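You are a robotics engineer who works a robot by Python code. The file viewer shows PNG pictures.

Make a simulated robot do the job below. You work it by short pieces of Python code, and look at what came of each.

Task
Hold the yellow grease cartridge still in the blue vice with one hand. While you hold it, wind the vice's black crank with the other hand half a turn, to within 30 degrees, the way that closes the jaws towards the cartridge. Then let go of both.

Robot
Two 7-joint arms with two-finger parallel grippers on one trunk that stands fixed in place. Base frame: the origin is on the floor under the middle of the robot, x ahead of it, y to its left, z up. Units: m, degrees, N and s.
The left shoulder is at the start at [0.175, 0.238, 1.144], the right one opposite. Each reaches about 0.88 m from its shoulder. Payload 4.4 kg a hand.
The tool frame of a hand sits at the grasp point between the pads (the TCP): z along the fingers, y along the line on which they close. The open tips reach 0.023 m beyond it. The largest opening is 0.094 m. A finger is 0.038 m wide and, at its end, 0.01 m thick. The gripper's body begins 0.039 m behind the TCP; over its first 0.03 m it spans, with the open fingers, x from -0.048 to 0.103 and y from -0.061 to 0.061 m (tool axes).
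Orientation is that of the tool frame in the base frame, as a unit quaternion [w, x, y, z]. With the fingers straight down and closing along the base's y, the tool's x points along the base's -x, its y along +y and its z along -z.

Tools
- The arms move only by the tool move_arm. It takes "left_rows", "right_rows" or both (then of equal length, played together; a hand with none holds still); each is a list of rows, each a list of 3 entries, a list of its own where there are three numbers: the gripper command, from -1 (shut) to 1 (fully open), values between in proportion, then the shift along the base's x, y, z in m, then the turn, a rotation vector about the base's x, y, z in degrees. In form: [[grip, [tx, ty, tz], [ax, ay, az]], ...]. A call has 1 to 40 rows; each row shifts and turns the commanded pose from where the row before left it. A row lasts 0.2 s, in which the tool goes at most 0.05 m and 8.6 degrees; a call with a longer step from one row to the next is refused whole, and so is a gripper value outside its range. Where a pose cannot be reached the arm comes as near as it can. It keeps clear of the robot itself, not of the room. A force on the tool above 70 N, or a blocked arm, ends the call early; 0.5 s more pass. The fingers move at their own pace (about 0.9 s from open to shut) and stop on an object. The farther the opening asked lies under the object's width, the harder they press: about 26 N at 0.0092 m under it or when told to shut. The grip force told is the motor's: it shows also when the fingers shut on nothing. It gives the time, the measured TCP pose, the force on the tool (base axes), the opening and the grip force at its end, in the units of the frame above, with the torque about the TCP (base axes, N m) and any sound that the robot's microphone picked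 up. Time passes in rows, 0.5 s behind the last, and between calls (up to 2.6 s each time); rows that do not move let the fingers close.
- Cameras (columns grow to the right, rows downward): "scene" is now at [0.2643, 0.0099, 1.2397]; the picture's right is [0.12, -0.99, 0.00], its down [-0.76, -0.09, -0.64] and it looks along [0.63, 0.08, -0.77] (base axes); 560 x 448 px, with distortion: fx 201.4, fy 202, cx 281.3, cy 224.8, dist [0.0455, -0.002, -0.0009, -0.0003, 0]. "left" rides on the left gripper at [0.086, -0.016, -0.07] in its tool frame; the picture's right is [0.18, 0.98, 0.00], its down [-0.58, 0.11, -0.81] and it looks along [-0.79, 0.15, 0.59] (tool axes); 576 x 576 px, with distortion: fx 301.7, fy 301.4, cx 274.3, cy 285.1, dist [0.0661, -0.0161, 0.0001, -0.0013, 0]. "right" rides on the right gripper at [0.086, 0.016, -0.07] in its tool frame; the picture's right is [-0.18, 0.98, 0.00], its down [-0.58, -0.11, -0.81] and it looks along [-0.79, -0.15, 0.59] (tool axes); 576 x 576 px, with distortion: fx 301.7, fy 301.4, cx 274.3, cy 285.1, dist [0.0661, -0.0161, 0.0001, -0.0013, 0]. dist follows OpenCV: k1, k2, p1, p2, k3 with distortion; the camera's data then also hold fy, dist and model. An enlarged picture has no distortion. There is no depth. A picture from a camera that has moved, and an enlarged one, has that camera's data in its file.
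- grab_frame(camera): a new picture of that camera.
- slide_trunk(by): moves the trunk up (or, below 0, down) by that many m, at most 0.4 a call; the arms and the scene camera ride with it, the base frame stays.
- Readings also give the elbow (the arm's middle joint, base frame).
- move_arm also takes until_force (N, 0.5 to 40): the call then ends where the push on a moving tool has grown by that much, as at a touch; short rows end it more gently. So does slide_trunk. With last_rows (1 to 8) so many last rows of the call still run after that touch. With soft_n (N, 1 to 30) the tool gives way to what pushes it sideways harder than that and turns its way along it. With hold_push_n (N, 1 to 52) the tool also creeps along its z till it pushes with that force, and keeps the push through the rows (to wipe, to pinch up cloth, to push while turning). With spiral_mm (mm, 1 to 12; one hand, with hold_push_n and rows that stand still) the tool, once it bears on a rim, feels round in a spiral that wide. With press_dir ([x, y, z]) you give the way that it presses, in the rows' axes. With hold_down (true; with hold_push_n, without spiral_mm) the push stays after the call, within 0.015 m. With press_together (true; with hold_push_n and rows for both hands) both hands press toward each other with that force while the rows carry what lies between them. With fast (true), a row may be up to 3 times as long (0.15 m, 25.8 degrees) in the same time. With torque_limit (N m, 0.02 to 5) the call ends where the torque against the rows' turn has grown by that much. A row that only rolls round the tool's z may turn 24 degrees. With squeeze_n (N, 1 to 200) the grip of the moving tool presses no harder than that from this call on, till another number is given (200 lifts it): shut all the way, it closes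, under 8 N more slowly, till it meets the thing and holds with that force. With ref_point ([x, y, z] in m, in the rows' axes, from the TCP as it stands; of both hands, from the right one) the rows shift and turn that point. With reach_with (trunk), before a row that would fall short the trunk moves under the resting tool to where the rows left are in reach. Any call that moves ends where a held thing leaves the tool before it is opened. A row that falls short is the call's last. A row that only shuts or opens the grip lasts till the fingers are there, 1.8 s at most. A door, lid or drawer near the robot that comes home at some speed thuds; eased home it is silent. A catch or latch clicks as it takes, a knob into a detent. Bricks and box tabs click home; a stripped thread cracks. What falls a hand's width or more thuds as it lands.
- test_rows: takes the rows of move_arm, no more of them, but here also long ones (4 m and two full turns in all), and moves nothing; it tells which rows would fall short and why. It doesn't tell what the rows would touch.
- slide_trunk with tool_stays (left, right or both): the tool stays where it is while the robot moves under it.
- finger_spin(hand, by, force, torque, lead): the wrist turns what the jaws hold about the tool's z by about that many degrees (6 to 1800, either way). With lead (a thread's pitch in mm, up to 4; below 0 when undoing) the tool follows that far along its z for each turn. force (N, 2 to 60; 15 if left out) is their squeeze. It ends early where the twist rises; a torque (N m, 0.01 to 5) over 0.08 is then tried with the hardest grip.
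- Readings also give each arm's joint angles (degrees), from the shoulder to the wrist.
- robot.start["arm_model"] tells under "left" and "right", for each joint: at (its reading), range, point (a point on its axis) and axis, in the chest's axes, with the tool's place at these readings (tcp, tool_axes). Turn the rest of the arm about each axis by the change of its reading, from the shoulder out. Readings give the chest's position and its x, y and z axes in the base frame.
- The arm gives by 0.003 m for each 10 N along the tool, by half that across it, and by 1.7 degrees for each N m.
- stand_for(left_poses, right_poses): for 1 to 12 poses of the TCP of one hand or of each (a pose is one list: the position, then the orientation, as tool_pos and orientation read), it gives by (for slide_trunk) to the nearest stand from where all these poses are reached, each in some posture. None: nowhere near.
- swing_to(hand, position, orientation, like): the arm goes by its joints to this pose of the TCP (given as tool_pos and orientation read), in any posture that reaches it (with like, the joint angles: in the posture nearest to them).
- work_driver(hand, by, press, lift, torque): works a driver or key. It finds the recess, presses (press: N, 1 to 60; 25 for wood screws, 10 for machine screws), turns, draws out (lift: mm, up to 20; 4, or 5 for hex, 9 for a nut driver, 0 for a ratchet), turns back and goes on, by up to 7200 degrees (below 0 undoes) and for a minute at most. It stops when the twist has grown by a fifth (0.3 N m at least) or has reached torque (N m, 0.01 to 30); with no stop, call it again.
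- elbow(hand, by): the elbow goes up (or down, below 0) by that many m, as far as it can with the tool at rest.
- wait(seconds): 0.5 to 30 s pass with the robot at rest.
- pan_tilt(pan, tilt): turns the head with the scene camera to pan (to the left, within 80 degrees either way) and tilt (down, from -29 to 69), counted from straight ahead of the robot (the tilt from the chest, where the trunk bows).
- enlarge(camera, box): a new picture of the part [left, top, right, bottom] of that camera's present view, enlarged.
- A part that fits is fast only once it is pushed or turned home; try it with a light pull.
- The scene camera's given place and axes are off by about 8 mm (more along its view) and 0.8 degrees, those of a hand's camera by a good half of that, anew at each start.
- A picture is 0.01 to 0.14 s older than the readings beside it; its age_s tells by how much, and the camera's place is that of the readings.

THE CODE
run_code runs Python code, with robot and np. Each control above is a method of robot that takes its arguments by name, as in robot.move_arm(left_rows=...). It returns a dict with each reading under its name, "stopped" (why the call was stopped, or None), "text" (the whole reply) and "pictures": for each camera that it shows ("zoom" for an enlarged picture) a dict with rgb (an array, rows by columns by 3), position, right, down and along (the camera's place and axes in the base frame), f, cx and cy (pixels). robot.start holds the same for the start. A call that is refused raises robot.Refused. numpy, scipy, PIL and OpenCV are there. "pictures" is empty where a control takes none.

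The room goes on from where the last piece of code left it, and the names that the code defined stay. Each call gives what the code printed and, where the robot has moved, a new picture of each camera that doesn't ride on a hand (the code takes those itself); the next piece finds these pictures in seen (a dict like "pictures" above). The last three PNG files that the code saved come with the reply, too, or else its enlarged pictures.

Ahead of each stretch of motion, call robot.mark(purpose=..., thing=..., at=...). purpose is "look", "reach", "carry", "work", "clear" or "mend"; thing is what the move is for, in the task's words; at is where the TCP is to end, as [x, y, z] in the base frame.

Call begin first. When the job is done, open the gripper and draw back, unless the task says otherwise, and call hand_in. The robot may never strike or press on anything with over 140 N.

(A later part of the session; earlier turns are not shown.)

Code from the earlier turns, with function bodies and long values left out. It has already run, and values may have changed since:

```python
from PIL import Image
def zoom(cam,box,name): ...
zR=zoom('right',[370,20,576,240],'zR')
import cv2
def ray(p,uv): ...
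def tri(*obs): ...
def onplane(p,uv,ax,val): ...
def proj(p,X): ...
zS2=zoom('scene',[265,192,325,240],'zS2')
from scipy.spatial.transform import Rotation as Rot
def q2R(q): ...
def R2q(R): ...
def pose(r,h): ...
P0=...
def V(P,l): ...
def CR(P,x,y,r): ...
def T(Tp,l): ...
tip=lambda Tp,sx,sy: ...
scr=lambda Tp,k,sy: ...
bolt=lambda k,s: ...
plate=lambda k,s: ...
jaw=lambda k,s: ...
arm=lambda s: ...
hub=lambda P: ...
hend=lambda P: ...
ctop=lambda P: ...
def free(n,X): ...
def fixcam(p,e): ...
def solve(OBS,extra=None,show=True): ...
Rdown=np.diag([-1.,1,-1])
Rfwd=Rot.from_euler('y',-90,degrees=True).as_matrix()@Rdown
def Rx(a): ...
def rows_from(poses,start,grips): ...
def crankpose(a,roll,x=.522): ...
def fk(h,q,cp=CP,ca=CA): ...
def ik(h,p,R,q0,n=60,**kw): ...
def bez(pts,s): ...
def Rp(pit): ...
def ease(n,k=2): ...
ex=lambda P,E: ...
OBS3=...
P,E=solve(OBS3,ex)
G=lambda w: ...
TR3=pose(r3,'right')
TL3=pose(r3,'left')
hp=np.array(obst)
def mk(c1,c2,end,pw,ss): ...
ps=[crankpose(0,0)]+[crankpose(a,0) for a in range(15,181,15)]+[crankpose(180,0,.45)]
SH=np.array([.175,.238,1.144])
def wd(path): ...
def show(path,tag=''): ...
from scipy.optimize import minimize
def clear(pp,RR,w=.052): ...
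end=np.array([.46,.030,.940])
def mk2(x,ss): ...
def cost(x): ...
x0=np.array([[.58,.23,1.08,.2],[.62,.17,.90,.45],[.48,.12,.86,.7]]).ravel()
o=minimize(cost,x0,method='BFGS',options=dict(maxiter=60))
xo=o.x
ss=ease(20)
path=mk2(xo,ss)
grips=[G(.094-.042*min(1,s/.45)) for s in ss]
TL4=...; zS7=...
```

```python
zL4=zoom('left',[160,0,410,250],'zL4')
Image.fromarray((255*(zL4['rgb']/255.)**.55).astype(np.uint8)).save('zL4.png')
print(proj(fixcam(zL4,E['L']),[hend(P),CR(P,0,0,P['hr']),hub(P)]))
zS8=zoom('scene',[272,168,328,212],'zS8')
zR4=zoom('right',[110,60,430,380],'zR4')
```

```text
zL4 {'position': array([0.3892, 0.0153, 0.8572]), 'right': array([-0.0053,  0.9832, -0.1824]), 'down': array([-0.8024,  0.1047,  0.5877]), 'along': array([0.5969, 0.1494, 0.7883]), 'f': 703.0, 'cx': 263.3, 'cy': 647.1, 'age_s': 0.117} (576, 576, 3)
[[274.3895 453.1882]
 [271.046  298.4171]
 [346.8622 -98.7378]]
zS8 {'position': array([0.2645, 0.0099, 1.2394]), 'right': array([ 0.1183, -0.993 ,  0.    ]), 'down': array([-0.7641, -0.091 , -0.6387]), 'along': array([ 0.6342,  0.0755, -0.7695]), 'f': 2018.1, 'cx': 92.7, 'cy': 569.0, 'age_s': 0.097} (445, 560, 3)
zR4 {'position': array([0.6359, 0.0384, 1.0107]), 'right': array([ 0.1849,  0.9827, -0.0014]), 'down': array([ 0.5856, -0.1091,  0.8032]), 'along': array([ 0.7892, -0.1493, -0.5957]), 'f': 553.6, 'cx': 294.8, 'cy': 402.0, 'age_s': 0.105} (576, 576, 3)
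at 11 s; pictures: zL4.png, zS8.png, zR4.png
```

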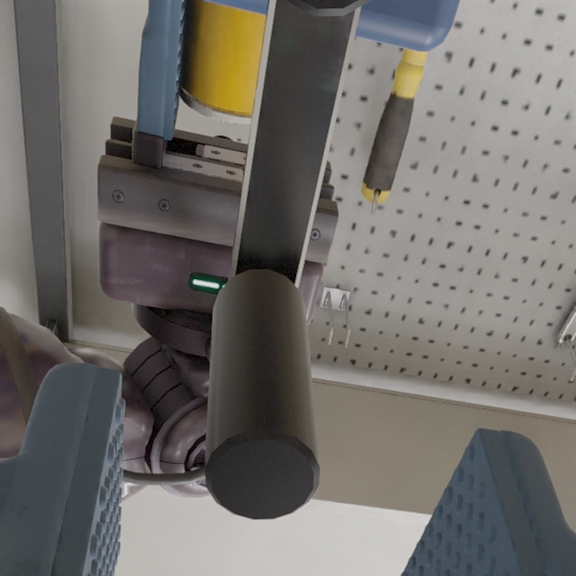

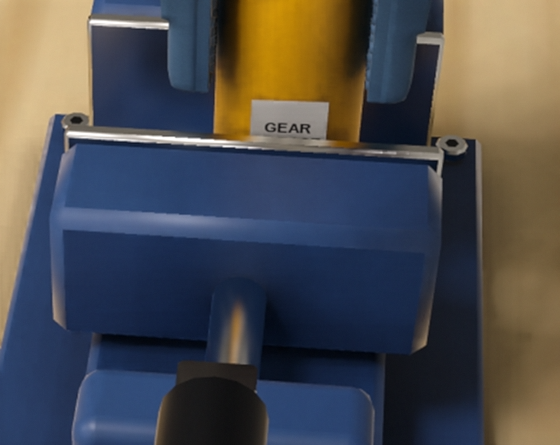

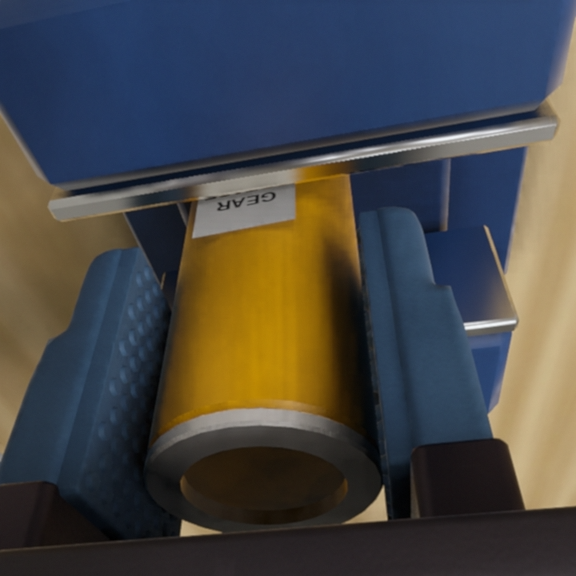

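```python
P0.update(hb=.003,hR=.011,uR=.014)
tipw=lambda Tp,sx,sy,w:(lambda P:T(Tp,[sx*P['a'],sy*(P['tw']-.047+w/2),P['tz']]))
OBS4=OBS3+[('L',zL4,(262,477),hend,1.5),('L',zL4,(264,269),lambda P:CR(P,P['hb'],0,P['hr']-P['hR']),3),('S',zS2,(267,126),lambda P:CR(P,P['hb'],0,P['hr']+P['hR']),3),
('L',zL4,(263,437),lambda P:CR(P,P['hx'],0,P['hr']-P['hR']),3),('L',zL4,(260,519),lambda P:CR(P,P['hx'],0,P['hr']+P['hR']),3),
('L',zL4,(320,9),lambda P:CR(P,0,0,P['uR']),3),('R',zR,(463,108),lambda P:CR(P,0,P['uR'],0),5),('R',zR,(376,120),lambda P:CR(P,0,-P['uR'],0),5),
('L',zL4,(118,196),scr(TR3,'s2',-1),2),('L',zL4,(165,206),scr(TR3,'s1',-1),2),('L',zL4,(315,235),scr(TR3,'s2',1),2),
('S',zS7,(174,269),tipw(TL4,-1,1,.0521),2),('S',zS7,(331,283),tipw(TL4,-1,-1,.0521),2),('S',zS7,(260,263),hend,1.5)]
P,E=solve(OBS4)
print('cart top',ctop(P),'handle end',hend(P),'hub',hub(P),np.degrees([P['psi'],P['th']]),jaw('jx',1)(P),jaw('fx',1)(P))
```

```text
{'a': (0.0186, 0.0002), 'tw': (0.0477, 0.0002), 'tz': (0.0221, 0.0004), 'sx': (0.0262, 0.0004), 'sz': (-0.0486, 0.0004), 's1': (0.0216, 0.0002), 's2': (0.0394, 0.0003), 'x0': (0.5547, 0.0007), 'y0': (0.0291, 0.0003), 'z0': (0.882, 0.0008), 'psi': (0.0117, 0.002), 'bx': (0.0461, 0.0008), 'bx2': (0.2421, 0.0016), 'by': (0.0605, 0.0003), 'bz': (-0.0481, 0.0013), 'ax': (0.0093, 0.0006), 'ar': (0.0726, 0.0009), 'aw': (0.0078, 0.0003), 'th': (-0.0036, 0.0052), 'jx': (0.1485, 0.0009), 'jy': (0.0495, 0.0004), 'jz': (0.0205, 0.0012), 'fx': (0.1988, 0.0013), 'hr': (0.0676, 0.0009), 'hx': (-0.0585, 0.0007), 'cx': (0.1669, 0.0013), 'cy': (-0.008, 0.0005), 'cz': (0.0789, 0.0013), 'tc0': (0.5959, 0.0027), 'tc1': (-0.1878, 0.0012), 'tc2': (0.8198, 0.0049), 'dh0': (0.6033, 0.0015), 'dh1': (0.0247, 0.001), 'dh2': (0.722, 0.0029), 'dg0': (0.6034, 0.0019), 'dg1':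 (0.0247, 0.0012), 'dg2': (0.5272, 0.0051), 'hb': (0.0008, 0.0013), 'hR': (0.0094, 0.0005), 'uR': (0.0128, 0.0008)}
S [-0.0028 -0.0036  0.0047] [ 0.5061 -0.9437  0.0734]
L [-0.0052  0.0001  0.0082] [-0.4511  0.2207  0.4025]
R [ 0.004  -0.0011  0.0099] [ 0.1244  0.44   -0.3727]
[0.5 1.  1.3 0.6 0.7 0.8 0.6 0.3 0.2 0.3 1.3 0.7 0.6 0.7 1.3 0.9 0.2 0.2
 0.3 1.2 0.6 0.4 0.8 0.4 0.2 0.6 1.3 1.8 0.3 0.4 0.5 1.4 1.2 1.2 0.9 0.4
 0.2 1.5 1.6 0.2 0.8 0.2 1.2 0.5 0.2 0.7 0.2 0.3 0.1 0.2 0.4 1.8 0.9 1.2
 0.4 0.9 1.2 0.6 0.2 0.8 1.1 1.8 2.5 0.4 3.7 1.9 0.2 0.3 1.1 1.4 0.8 1.3
 0.2 0.5 0.2]
cart top [0.7217 0.0231 0.9609] handle end [0.4963 0.0287 0.9496] hub [0.5547 0.0291 0.882 ] [ 0.6699 -0.2068] [0.7026 0.0804 0.9025] [0.753  0.081  0.9025]
at 11 s; pictures: none, as the robot has not moved
```

```python
tgt=np.array([.521,.029,.949])
ss=ease(6)
dR=Rot.from_matrix(Rfwd@TL4[1].T).as_rotvec()
path=[(TL4[0]+(tgt-TL4[0])*s,Rot.from_rotvec(dR*s).as_matrix()@TL4[1]) for s in ss]
robot.mark(purpose='reach',thing="vice's black crank",at=tgt.tolist())
r5=robot.move_arm(left_rows=rows_from(path,TL4,[G(.052-.012*s) for s in ss]))
def brief(r):
    print(r['stopped'],{k:v for k,v in r.items() if any(s in k for s in ('tool_pos','orient','force','torque','width','sound','left_joint','heard'))})
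brief(r5)
if r5['stopped'] is None and np.linalg.norm(r5['left_ft_force'])<3:
    r6=robot.move_arm(left_rows=[[-1,[0,0,0],[0,0,0]]],squeeze_n=18);brief(r6)
zS9=zoom('scene',[240,160,350,248],'zS9')
zL6=zoom('left',[140,100,440,400],'zL6');Image.fromarray((255*(zL6['rgb']/255.)**.55).astype(np.uint8)).save('zL6.png')
zR6=zoom('right',[200,130,310,240],'zR6')
```

```text
None {'left_tool_pos': [0.5224, 0.0301, 0.9484], 'left_orientation': [0.711, 0.002, 0.704, -0.003], 'left_ft_force': [0.7, 0.3, 0.5], 'left_torque': [-0.01, 0.04, -0.01], 'left_width': 0.0412, 'left_gripper_force': 0.1, 'left_joint angles': [49.0, 28.6, -62.2, 133.4, -52.2, -91.9, 66.1], 'right_tool_pos': [0.723, 0.0216, 0.9405], 'right_orientation': [-0.002, 0.0, 1.0, 0.0], 'right_ft_force': [0.0, -0.5, -0.5], 'right_torque': [0.02, -0.04, 0.02], 'right_width': 0.0399, 'right_gripper_force': 14.8}
None {'left_tool_pos': [0.5206, 0.0294, 0.9483], 'left_orientation': [0.71, 0.0, 0.704, -0.001], 'left_ft_force': [0.2, -3.4, 1.6], 'left_mean force': [-0.24, 0.1, 0.2], 'left_torque': [-0.05, 0.07, 0.59], 'left_width': 0.0217, 'left_gripper_force': 15.9, 'left_joint angles': [48.8, 28.4, -62.2, 133.5, -52.5, -92.1, 66.0], 'right_tool_pos': [0.7229, 0.0215, 0.9405], 'right_orientation': [-0.002, 0.0, 1.0, 0.0], 'right_ft_force': [0.3, -0.1, 0.3], 'right_mean force': [-0.21, -0.19, 0.27], 'right_torque': [0.04, 0.0, 0.01], 'right_width': 0.0399, 'right_gripper_force': 15.0}
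zS9 {'position': array([0.2642, 0.0099, 1.2398]), 'right': array([ 0.1183, -0.993 ,  0.    ]), 'down': array([-0.7641, -0.091 , -0.6387]), 'along': array([ 0.6342,  0.0755, -0.7695]), 'f': 1027.1, 'cx': 210.6, 'cy': 327.5, 'age_s': 0.107} (445, 560, 3)
zL6 {'position': array([0.4525, 0.0128, 0.8624]), 'right': array([ 0.0011,  0.9826, -0.1857]), 'down': array([-0.8119,  0.1093,  0.5736]), 'along': array([0.5839, 0.15  , 0.7978]), 'f': 588.3, 'cx': 258.1, 'cy': 353.7, 'age_s': 0.094} (576, 576, 3)
zR6 {'position': array([0.6358, 0.0385, 1.0107]), 'right': array([ 0.1849,  0.9827, -0.0015]), 'down': array([ 0.5852, -0.1089,  0.8035]), 'along': array([ 0.7895, -0.1494, -0.5953]), 'f': 1588.4, 'cx': 388.5, 'cy': 808.3, 'age_s': 0.116} (576, 576, 3)
at 14 s; pictures: scene, zS9.png, zL6.png, zR6.png
```

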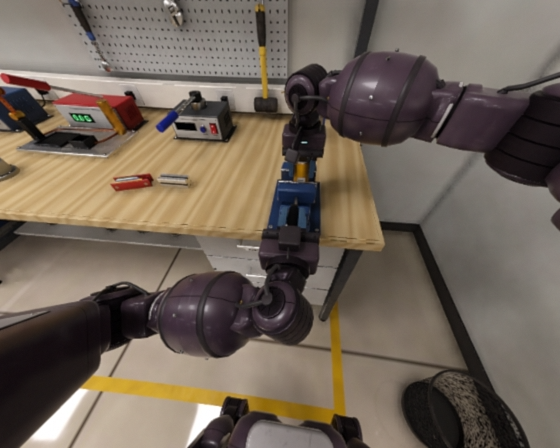

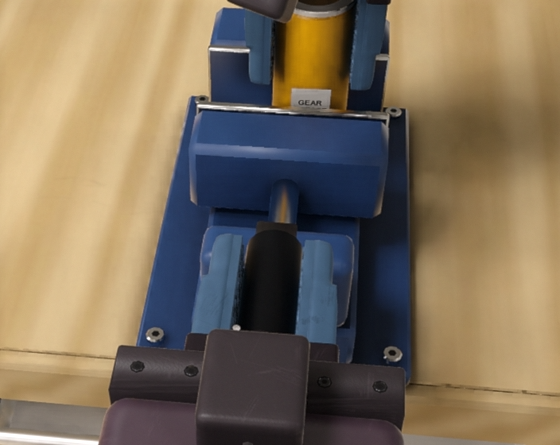

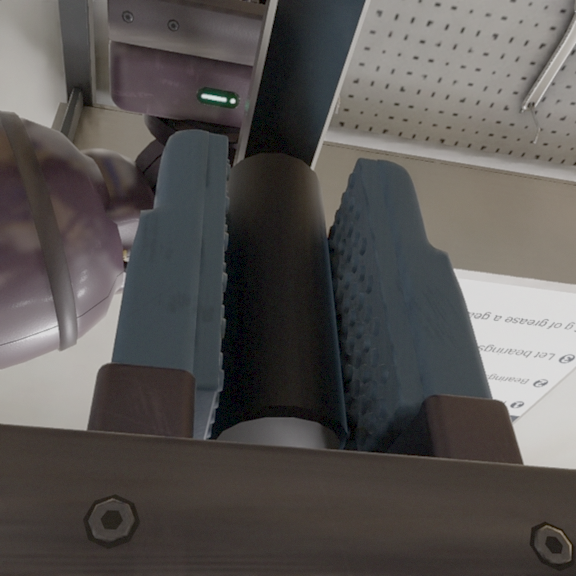

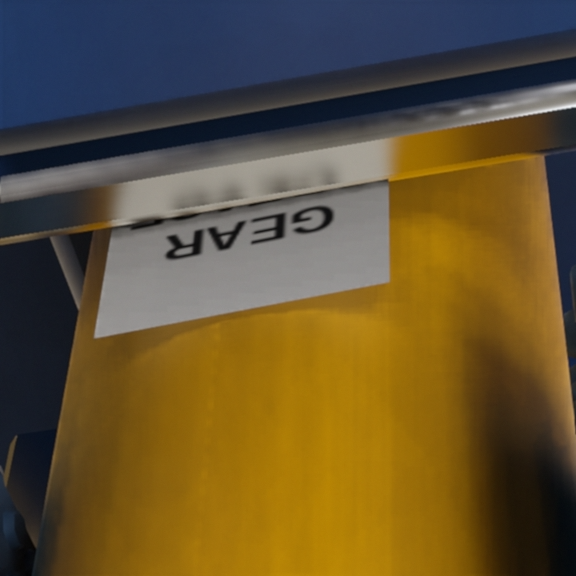

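```python
TL6=pose(r6,'left')
psi=np.radians(.6);ax=np.array([np.cos(psi),np.sin(psi),0]);Hc=np.array([.5547,.0295,.8818])
def cp(a,lead=0):
    Ra=Rot.from_rotvec(ax*np.radians(a)).as_matrix()
    return Hc+Ra@(TL6[0]-Hc)+ax*lead*a/360,Ra@TL6[1]
print(cp(180)[0],robot.test_rows(left_rows=rows_from([cp(a) for a in range(10,181,10)],TL6,-1))['text'])
robot.mark(purpose='work',thing="vice's black crank",at=cp(180)[0].tolist())
r7=robot.move_arm(left_rows=rows_from([cp(45*s) for s in ease(8,1)],TL6,-1));brief(r7)
zR7=zoom('right',[200,130,310,240],'zR7')
zS10=zoom('scene',[240,160,350,248],'zS10')
Image.fromarray(np.hstack([zR6['rgb'],zR7['rgb']])).save('zR7.png')
```

```text
[0.5206 0.0289 0.8153] every row is in reach
None {'left_tool_pos': [0.5209, -0.0172, 0.9288], 'left_orientation': [0.654, 0.266, 0.655, 0.27], 'left_ft_force': [-3.9, 3.6, -0.2], 'left_torque': [-0.06, 0.07, -0.16], 'left_width': 0.0217, 'left_gripper_force': 15.6, 'left_joint angles': [56.7, 24.5, -70.2, 126.4, -51.5, -99.1, 27.0], 'right_tool_pos': [0.7237, 0.0235, 0.9394], 'right_orientation': [0.0, 0.0, 1.0, 0.0], 'right_ft_force': [2.2, 1.1, -0.5], 'right_torque': [0.02, -0.07, -0.05], 'right_width': 0.0399, 'right_gripper_force': 15.2}
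zR7 {'position': array([0.6369, 0.04  , 1.0101]), 'right': array([ 0.1858,  0.9826, -0.0016]), 'down': array([ 0.5813, -0.1086,  0.8064]), 'along': array([ 0.7922, -0.1508, -0.5913]), 'f': 1588.4, 'cx': 388.5, 'cy': 808.3, 'age_s': 0.089} (576, 576, 3)
zS10 {'position': array([0.2642, 0.0103, 1.2398]), 'right': array([ 0.1184, -0.993 ,  0.0003]), 'down': array([-0.764 , -0.0913, -0.6387]), 'along': array([ 0.6342,  0.0753, -0.7695]), 'f': 1027.1, 'cx': 210.6, 'cy': 327.5, 'age_s': 0.113} (445, 560, 3)
at 16 s; pictures: scene, zS10.png, zR7.png
```

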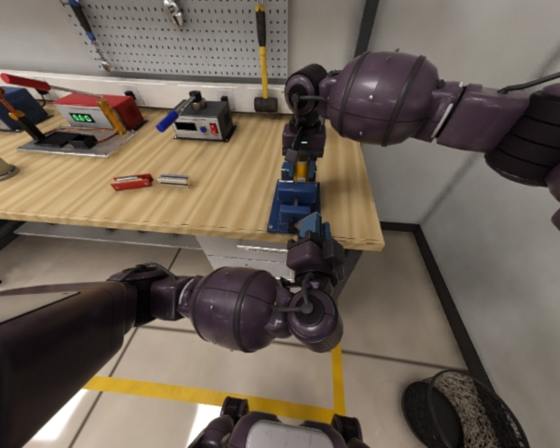

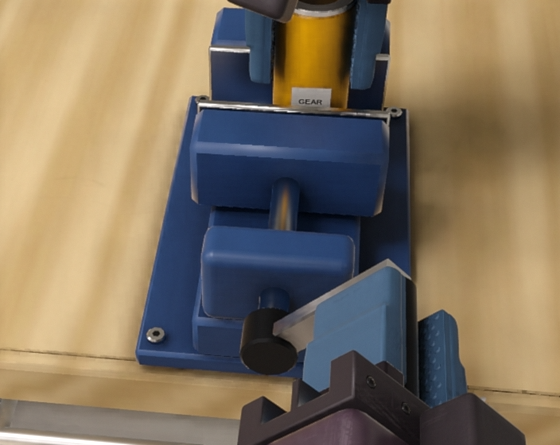

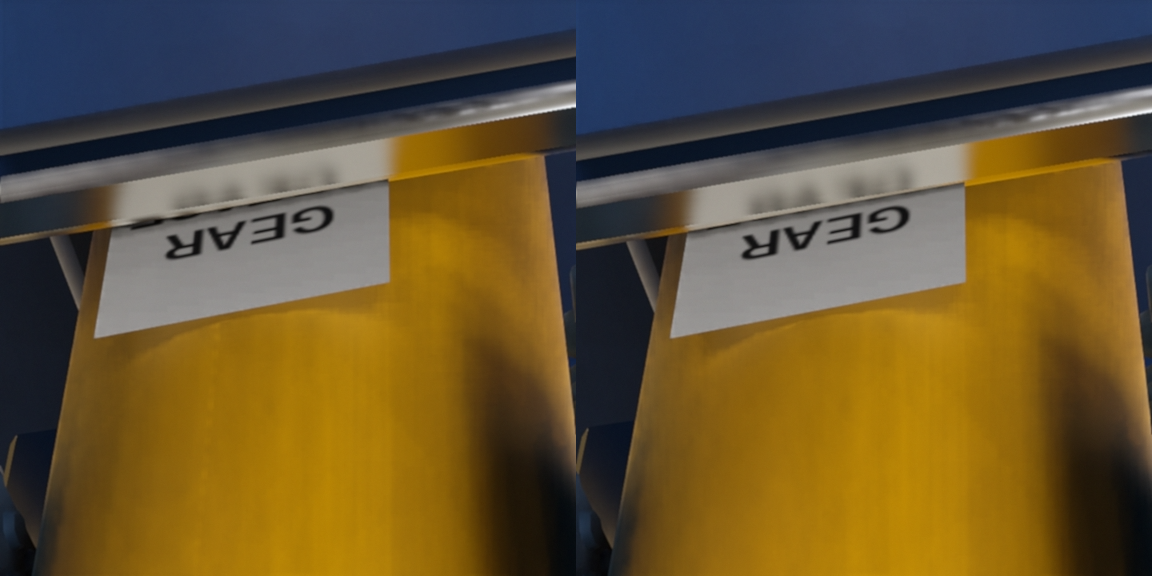

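```python
def shift(a,b,box,m=14):
    l,t,rr,bb=box;A=a['rgb'].astype(np.float32);B=b['rgb'].astype(np.float32)
    B=cv2.copyMakeBorder(B,m,m,m,m,cv2.BORDER_REPLICATE)
    c=cv2.matchTemplate(B[t:bb+2*m,l:rr+2*m],A[t:bb,l:rr],cv2.TM_CCOEFF_NORMED)
    c=cv2.resize(c,None,fx=10,fy=10,interpolation=cv2.INTER_CUBIC);y,x=np.unravel_index(c.argmax(),c.shape)
    return round((x+.5)/10-.5-m,1),round((y+.5)/10-.5-m,1),round(float(c.max()),2)
def check(name):
    z=robot.enlarge(camera='scene',box=[272,168,328,212])['pictures']['zoom']
    for n,b in dict(fixed_jaw=(80,10,130,50),bolt=(444,130,490,160),moving_jaw_L=(45,185,100,240),moving_jaw_R=(380,320,435,360),label=(245,92,335,122)).items(): print(n,shift(zS8,z,b))
    Image.fromarray(np.hstack([zS8['rgb'],z['rgb']])).save(name+'.png');return z
zS11=check('c1')
print(onplane(fixcam(zS10,E['S']),(269,356),0,.5547))
```

```text
fixed_jaw (np.float64(1.4), np.float64(-0.3), 1.0)
bolt (np.float64(1.3), np.float64(-0.2), 1.0)
moving_jaw_L (np.float64(2.2), np.float64(-3.4), 1.0)
moving_jaw_R (np.float64(1.6), np.float64(-3.1), 1.0)
label (np.float64(1.1), np.float64(-2.2), 0.99)
[0.5547 0.0291 0.8817]
at 16 s; pictures: c1.png
```

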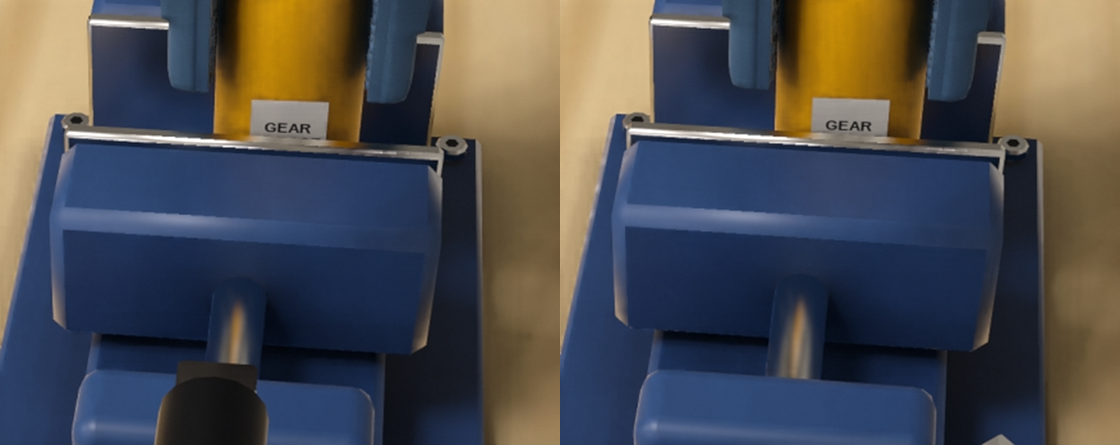

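```python
zS12=zoom('scene',[290,174,312,192],'zS12')
w=robot.wait(seconds=.5);brief(w)
cS=fixcam(zS11,E['S']);cR=fixcam(zR7,E['R'])
A=tri((cS,(253,98)),(cR,(390,283)));B=tri((cS,(330,100)),(cR,(95,337)));print(A,B)
xl=(A[0][0]+B[0][0])/2
print('scene',onplane(cS,(253,98),0,xl)-onplane(cS,(252,132),0,xl),'right',onplane(cR,(390,283),0,xl)-onplane(cR,(389,185),0,xl))
```

```text
zS12 {'position': array([0.2642, 0.0103, 1.2398]), 'right': array([ 0.1184, -0.993 ,  0.0003]), 'down': array([-0.764 , -0.0913, -0.6387]), 'along': array([ 0.6342,  0.0753, -0.7695]), 'f': 3348.2, 'cx': -46.6, 'cy': 913.1, 'age_s': 0.113} (445, 560, 3)
None {'left_tool_pos': [0.521, -0.0173, 0.9287], 'left_orientation': [0.653, 0.269, 0.655, 0.269], 'left_ft_force': [-3.1, 3.7, -0.4], 'left_mean force': [-3.47, 3.64, 0.46], 'left_torque': [0.0, 0.3, -0.32], 'left_width': 0.0217, 'left_gripper_force': 15.4, 'left_joint angles': [56.7, 24.5, -70.2, 126.4, -51.4, -99.1, 26.9], 'right_tool_pos': [0.7237, 0.0235, 0.9394], 'right_orientation': [0.0, 0.0, 1.0, 0.0], 'right_ft_force': [2.8, 1.0, 0.8], 'right_mean force': [3.65, 0.24, 0.2], 'right_torque': [0.06, -0.07, -0.03], 'right_width': 0.0399, 'right_gripper_force': 16.3}
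(array([0.7077, 0.0317, 0.9131]), [0.0005, 0.0005]) (array([0.707 , 0.0116, 0.9147]), [0.0005, 0.0005])
scene [0.     0.0003 0.011 ] right [0.     0.0001 0.0113]
at 16 s; pictures: scene, zS12.png
```

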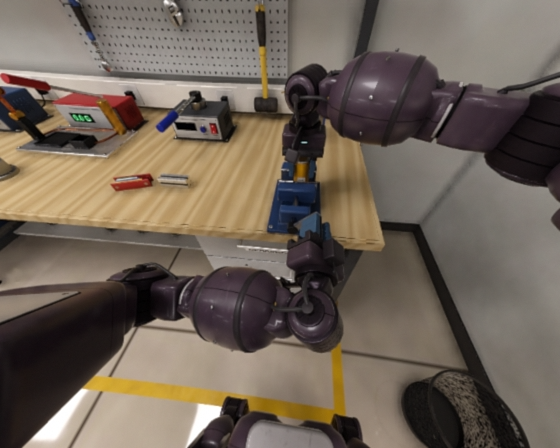

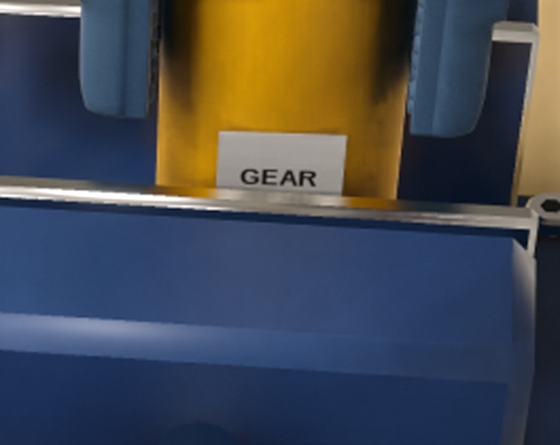

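```python
ss=ease(20,1);A1=178
def cp2(s):
    a=45+(A1-45)*s;p,R=cp(a)
    return p-.001*s*(Rx(a)@[0,0,1.]),R
lrows=rows_from([cp2(s) for s in ss],cp(45),-1)
rrows=rows_from([(np.array([.0035*s,0,0]),Rdown) for s in ss],(np.zeros(3),Rdown),-1)
print(robot.test_rows(left_rows=lrows,right_rows=rrows)['text'])
robot.mark(purpose='work',thing="vice's black crank",at=cp2(1)[0].tolist())
r8=robot.move_arm(left_rows=lrows,right_rows=rrows);print(r8['text'])
zS13=check('c2')
zS14=zoom('scene',[240,160,350,248],'zS14')
zR8=zoom('right',[110,60,430,380],'zR8')
```

```text
every row is in reach
clock: 20.7
left_tool_pos: [0.5221, 0.0244, 0.8163]
left_orientation: [0.013, 0.711, 0.014, 0.703]
left_ft_force: [-0.5, -2.7, 0.3]
left_torque: [-0.05, -0.12, -0.65]
left_width: 0.022
left_gripper_force: 16.0
left_joint angles: [56.9, 32.8, -83.5, 117.3, -52.9, -98.5, -84.8]
left_elbow: [0.3907, 0.3686, 0.8613]
right_tool_pos: [0.7288, 0.0215, 0.9406]
right_orientation: [-0.001, 0.0, 1.0, 0.0]
right_ft_force: [2.3, -0.2, -0.3]
right_torque: [0.01, -0.07, -0.03]
right_width: 0.0399
right_gripper_force: 15.9
right_joint angles: [102.0, 31.9, -70.4, 74.6, -96.3, 89.7, -116.1]
right_elbow: [0.5474, -0.2746, 1.1112]
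left joints allow a turn about the tool's z of: [100.0, -280.0]
right joints allow a turn about the tool's z of: [290.0, -50.0]
trunk travel left (down, up): [-0.147, 0.242]
chest position: [0.1269, 0.0001, 1.1384]
chest axes: [[0.927, 0.0001, -0.3749], [0.0, 1.0, 0.0002], [0.3749, -0.0002, 0.927]]
head pan, tilt: [6.8, 50.3]
fixed_jaw (np.float64(-0.6), np.float64(-0.2), 1.0)
bolt (np.float64(-0.3), np.float64(-0.3), 1.0)
moving_jaw_L (np.float64(1.6), np.float64(-12.4), 1.0)
moving_jaw_R (np.float64(-0.3), np.float64(-12.4), 1.0)
label (np.float64(0.3), np.float64(-10.4), 0.99)
zS14 {'position': array([0.2643, 0.0096, 1.2399]), 'right': array([ 0.1183, -0.993 , -0.0002]), 'down': array([-0.7642, -0.0909, -0.6385]), 'along': array([ 0.634 ,  0.0757, -0.7696]), 'f': 1027.1, 'cx': 210.6, 'cy': 327.5, 'age_s': 0.113} (445, 560, 3)
zR8 {'position': array([0.641 , 0.0379, 1.0093]), 'right': array([ 0.1833,  0.9831, -0.0002]), 'down': array([ 0.5823, -0.1084,  0.8057]), 'along': array([ 0.792 , -0.1479, -0.5923]), 'f': 553.6, 'cx': 294.8, 'cy': 402.0, 'age_s': 0.088} (576, 576, 3)
at 21 s; pictures: scene, c2.png, zS14.png, zR8.png
```

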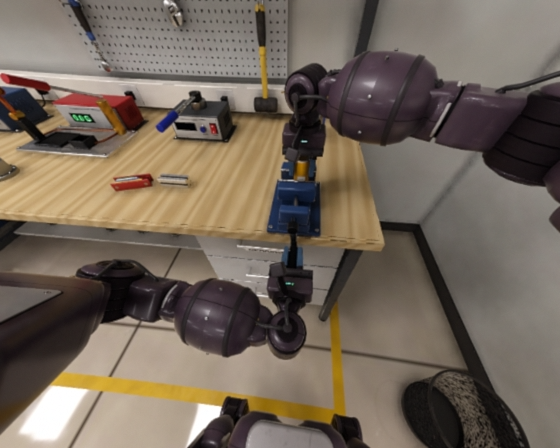

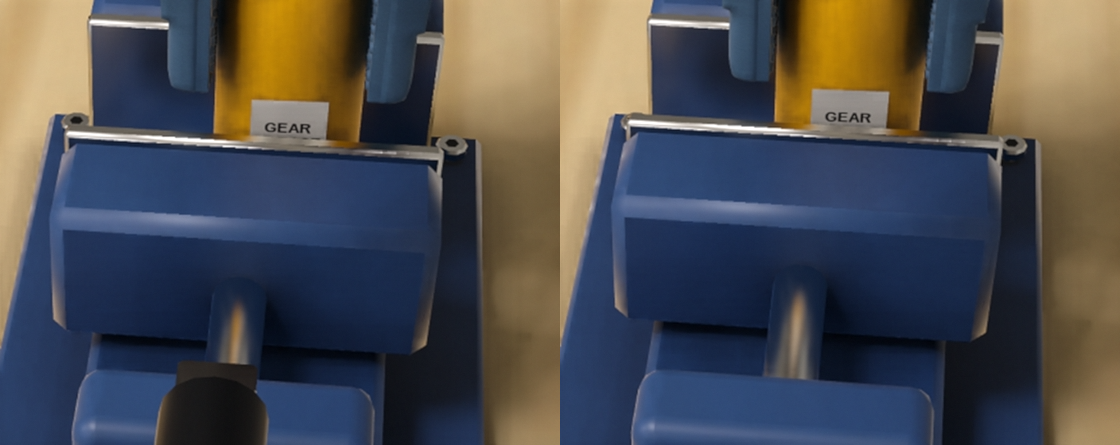

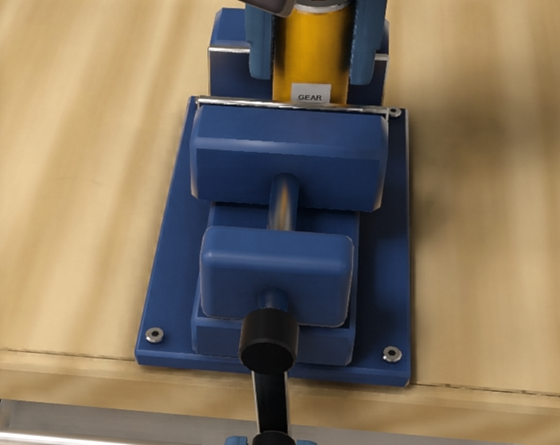

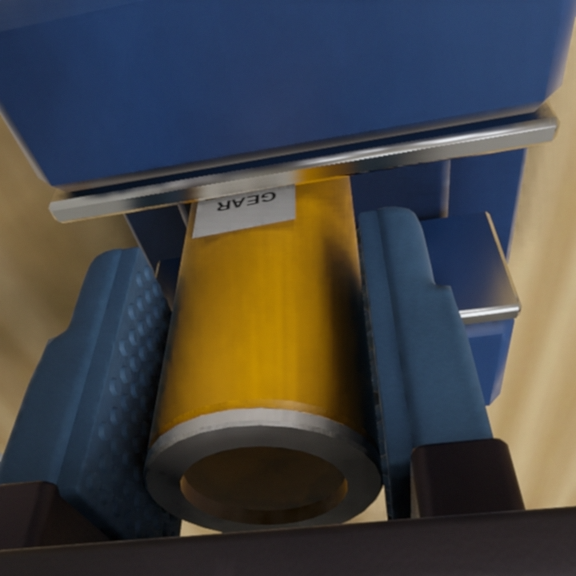

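```python
TL8=pose(r8,'left');TR8=pose(r8,'right')
for e in ([.43,.0244,.816],[.41,.0244,.816],[.41,.07,.816],[.42,.10,.816],[.43,.12,.816]):
    path=[(bez([TL8[0],[.43,.0244,.8163],e],s),TL8[1]) for s in ease(8)]
    print(e,robot.test_rows(left_rows=rows_from(path,TL8,1))['text'][:200])
print(robot.test_rows(right_rows=[[1,[0,0,.06],[0,0,0]],[1,[-.02,-.03,.06],[0,0,0]]])['text'])
```

```text
[0.43, 0.0244, 0.816] every row is in reach
[0.41, 0.0244, 0.816] every row is in reach
[0.41, 0.07, 0.816] every row is in reach
[0.42, 0.1, 0.816] every row is in reach
[0.43, 0.12, 0.816] every row is in reach
every row is in reach
at 21 s; pictures: scene
```

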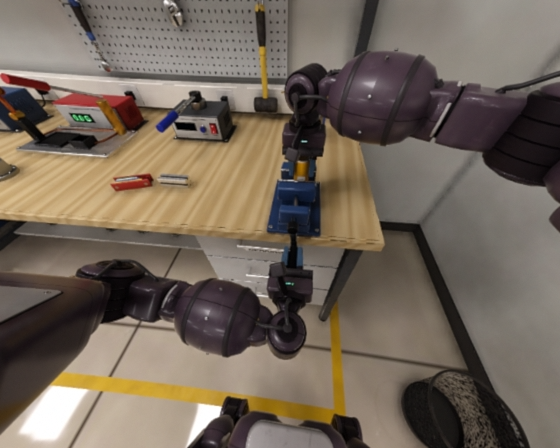

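```python
Z=[0,0,0]
eL=np.array([.415,.0244,.8163])
robot.mark(purpose='clear',thing="vice's black crank",at=eL.tolist())
r9=robot.move_arm(left_rows=[[G(.045),Z,Z]]+rows_from([(TL8[0]+(eL-TL8[0])*s,TL8[1]) for s in ease(6)],TL8,1));brief(r9)
if r9['stopped'] is None:
    eR=TR8[0]+[0,0,.125]
    robot.mark(purpose='clear',thing='yellow grease cartridge',at=eR.tolist())
    r10=robot.move_arm(right_rows=[[G(.062),Z,Z]]+rows_from([(TR8[0]+(eR-TR8[0])*s,TR8[1]) for s in ease(6)],TR8,1));print(r10['text'])
zS15=check('c3')
zS16=zoom('scene',[225,145,370,261],'zS16')
he=onplane(fixcam(zS16,E['S']),(0,0),0,.5)
P2=dict(P);P2['th']=np.radians(178);print(proj(fixcam(zS16,E['S']),hend(P2)))
```

```text
None {'left_tool_pos': [0.4143, 0.0269, 0.8154], 'left_orientation': [0.005, 0.709, 0.021, 0.705], 'left_ft_force': [0.5, 0.0, 0.5], 'left_torque': [-0.01, 0.01, 0.0], 'left_width': 0.0937, 'left_gripper_force': 0.0, 'left_joint angles': [37.4, 28.3, -81.0, 124.2, -72.5, -96.3, -96.5], 'right_tool_pos': [0.7288, 0.0216, 0.9407], 'right_orientation': [0.0, 0.0, 1.0, 0.0], 'right_ft_force': [3.5, 0.5, 0.2], 'right_torque': [0.02, -0.08, 0.01], 'right_width': 0.0399, 'right_gripper_force': 15.3}
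clock: 25.2
left_tool_pos: [0.4145, 0.0268, 0.8153]
left_orientation: [0.005, 0.709, 0.021, 0.705]
left_ft_force: [0.0, -0.2, -0.8]
left_torque: [-0.01, 0.01, 0.0]
left_width: 0.0937
left_gripper_force: 0.1
left_joint angles: [37.5, 28.3, -81.0, 124.1, -72.5, -96.3, -96.5]
left_elbow: [0.2763, 0.3716, 0.7929]
right_tool_pos: [0.7266, 0.0221, 1.0655]
right_orientation: [-0.001, 0.0, 1.0, 0.0]
right_ft_force: [-0.2, -0.2, -0.3]
right_torque: [0.02, 0.0, 0.0]
right_width: 0.0935
right_gripper_force: 0.1
right_joint angles: [111.2, 34.2, -65.8, 74.0, -89.5, 98.9, -116.0]
right_elbow: [0.5515, -0.2718, 1.1708]
right joints allow a turn about the tool's z of: [280.0, -50.0]
trunk travel left (down, up): [-0.147, 0.242]
chest position: [0.127, 0.0003, 1.1379]
chest axes: [[0.9265, 0.0, -0.3763], [0.0, 1.0, 0.0], [0.3763, 0.0, 0.9265]]
head pan, tilt: [6.8, 50.3]
fixed_jaw (np.float64(0.3), np.float64(-0.7), 1.0)
bolt (np.float64(0.6), np.float64(-0.4), 1.0)
moving_jaw_L (np.float64(2.6), np.float64(-12.6), 1.0)
moving_jaw_R (np.float64(0.8), np.float64(-12.6), 1.0)
label (np.float64(1.9), np.float64(-11.6), 0.99)
zS16 {'position': array([0.2645, 0.0098, 1.2394]), 'right': array([ 0.1183, -0.993 ,  0.    ]), 'down': array([-0.7641, -0.091 , -0.6387]), 'along': array([ 0.6342,  0.0756, -0.7695]), 'f': 780.2, 'cx': 218.1, 'cy': 305.7, 'age_s': 0.111} (445, 560, 3)
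[[254.5641 472.8535]]
at 25 s; pictures: scene, c3.png, zS16.png
```

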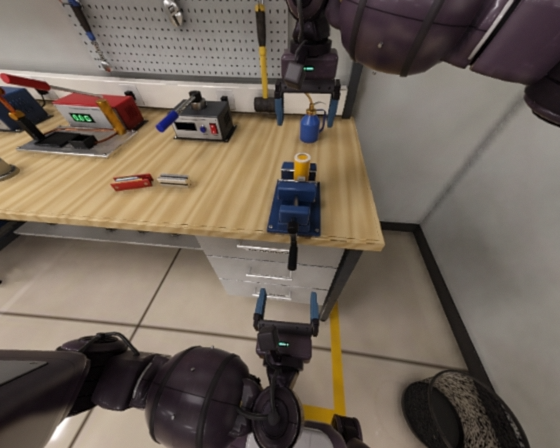

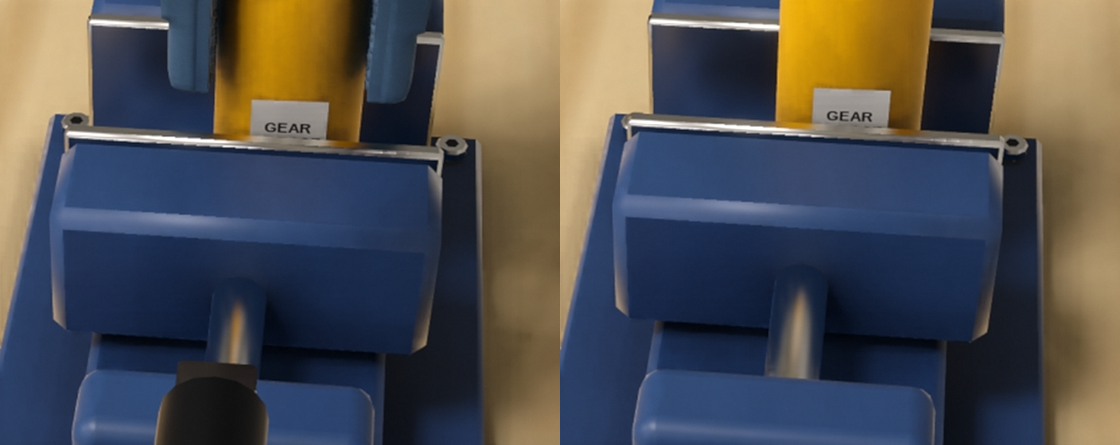

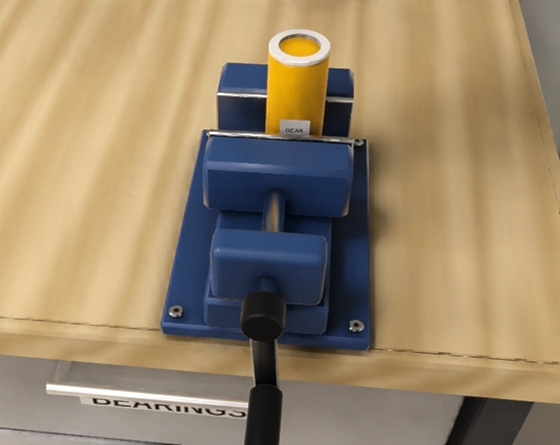

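Request:
hand_in()

```text
Handed in.
```

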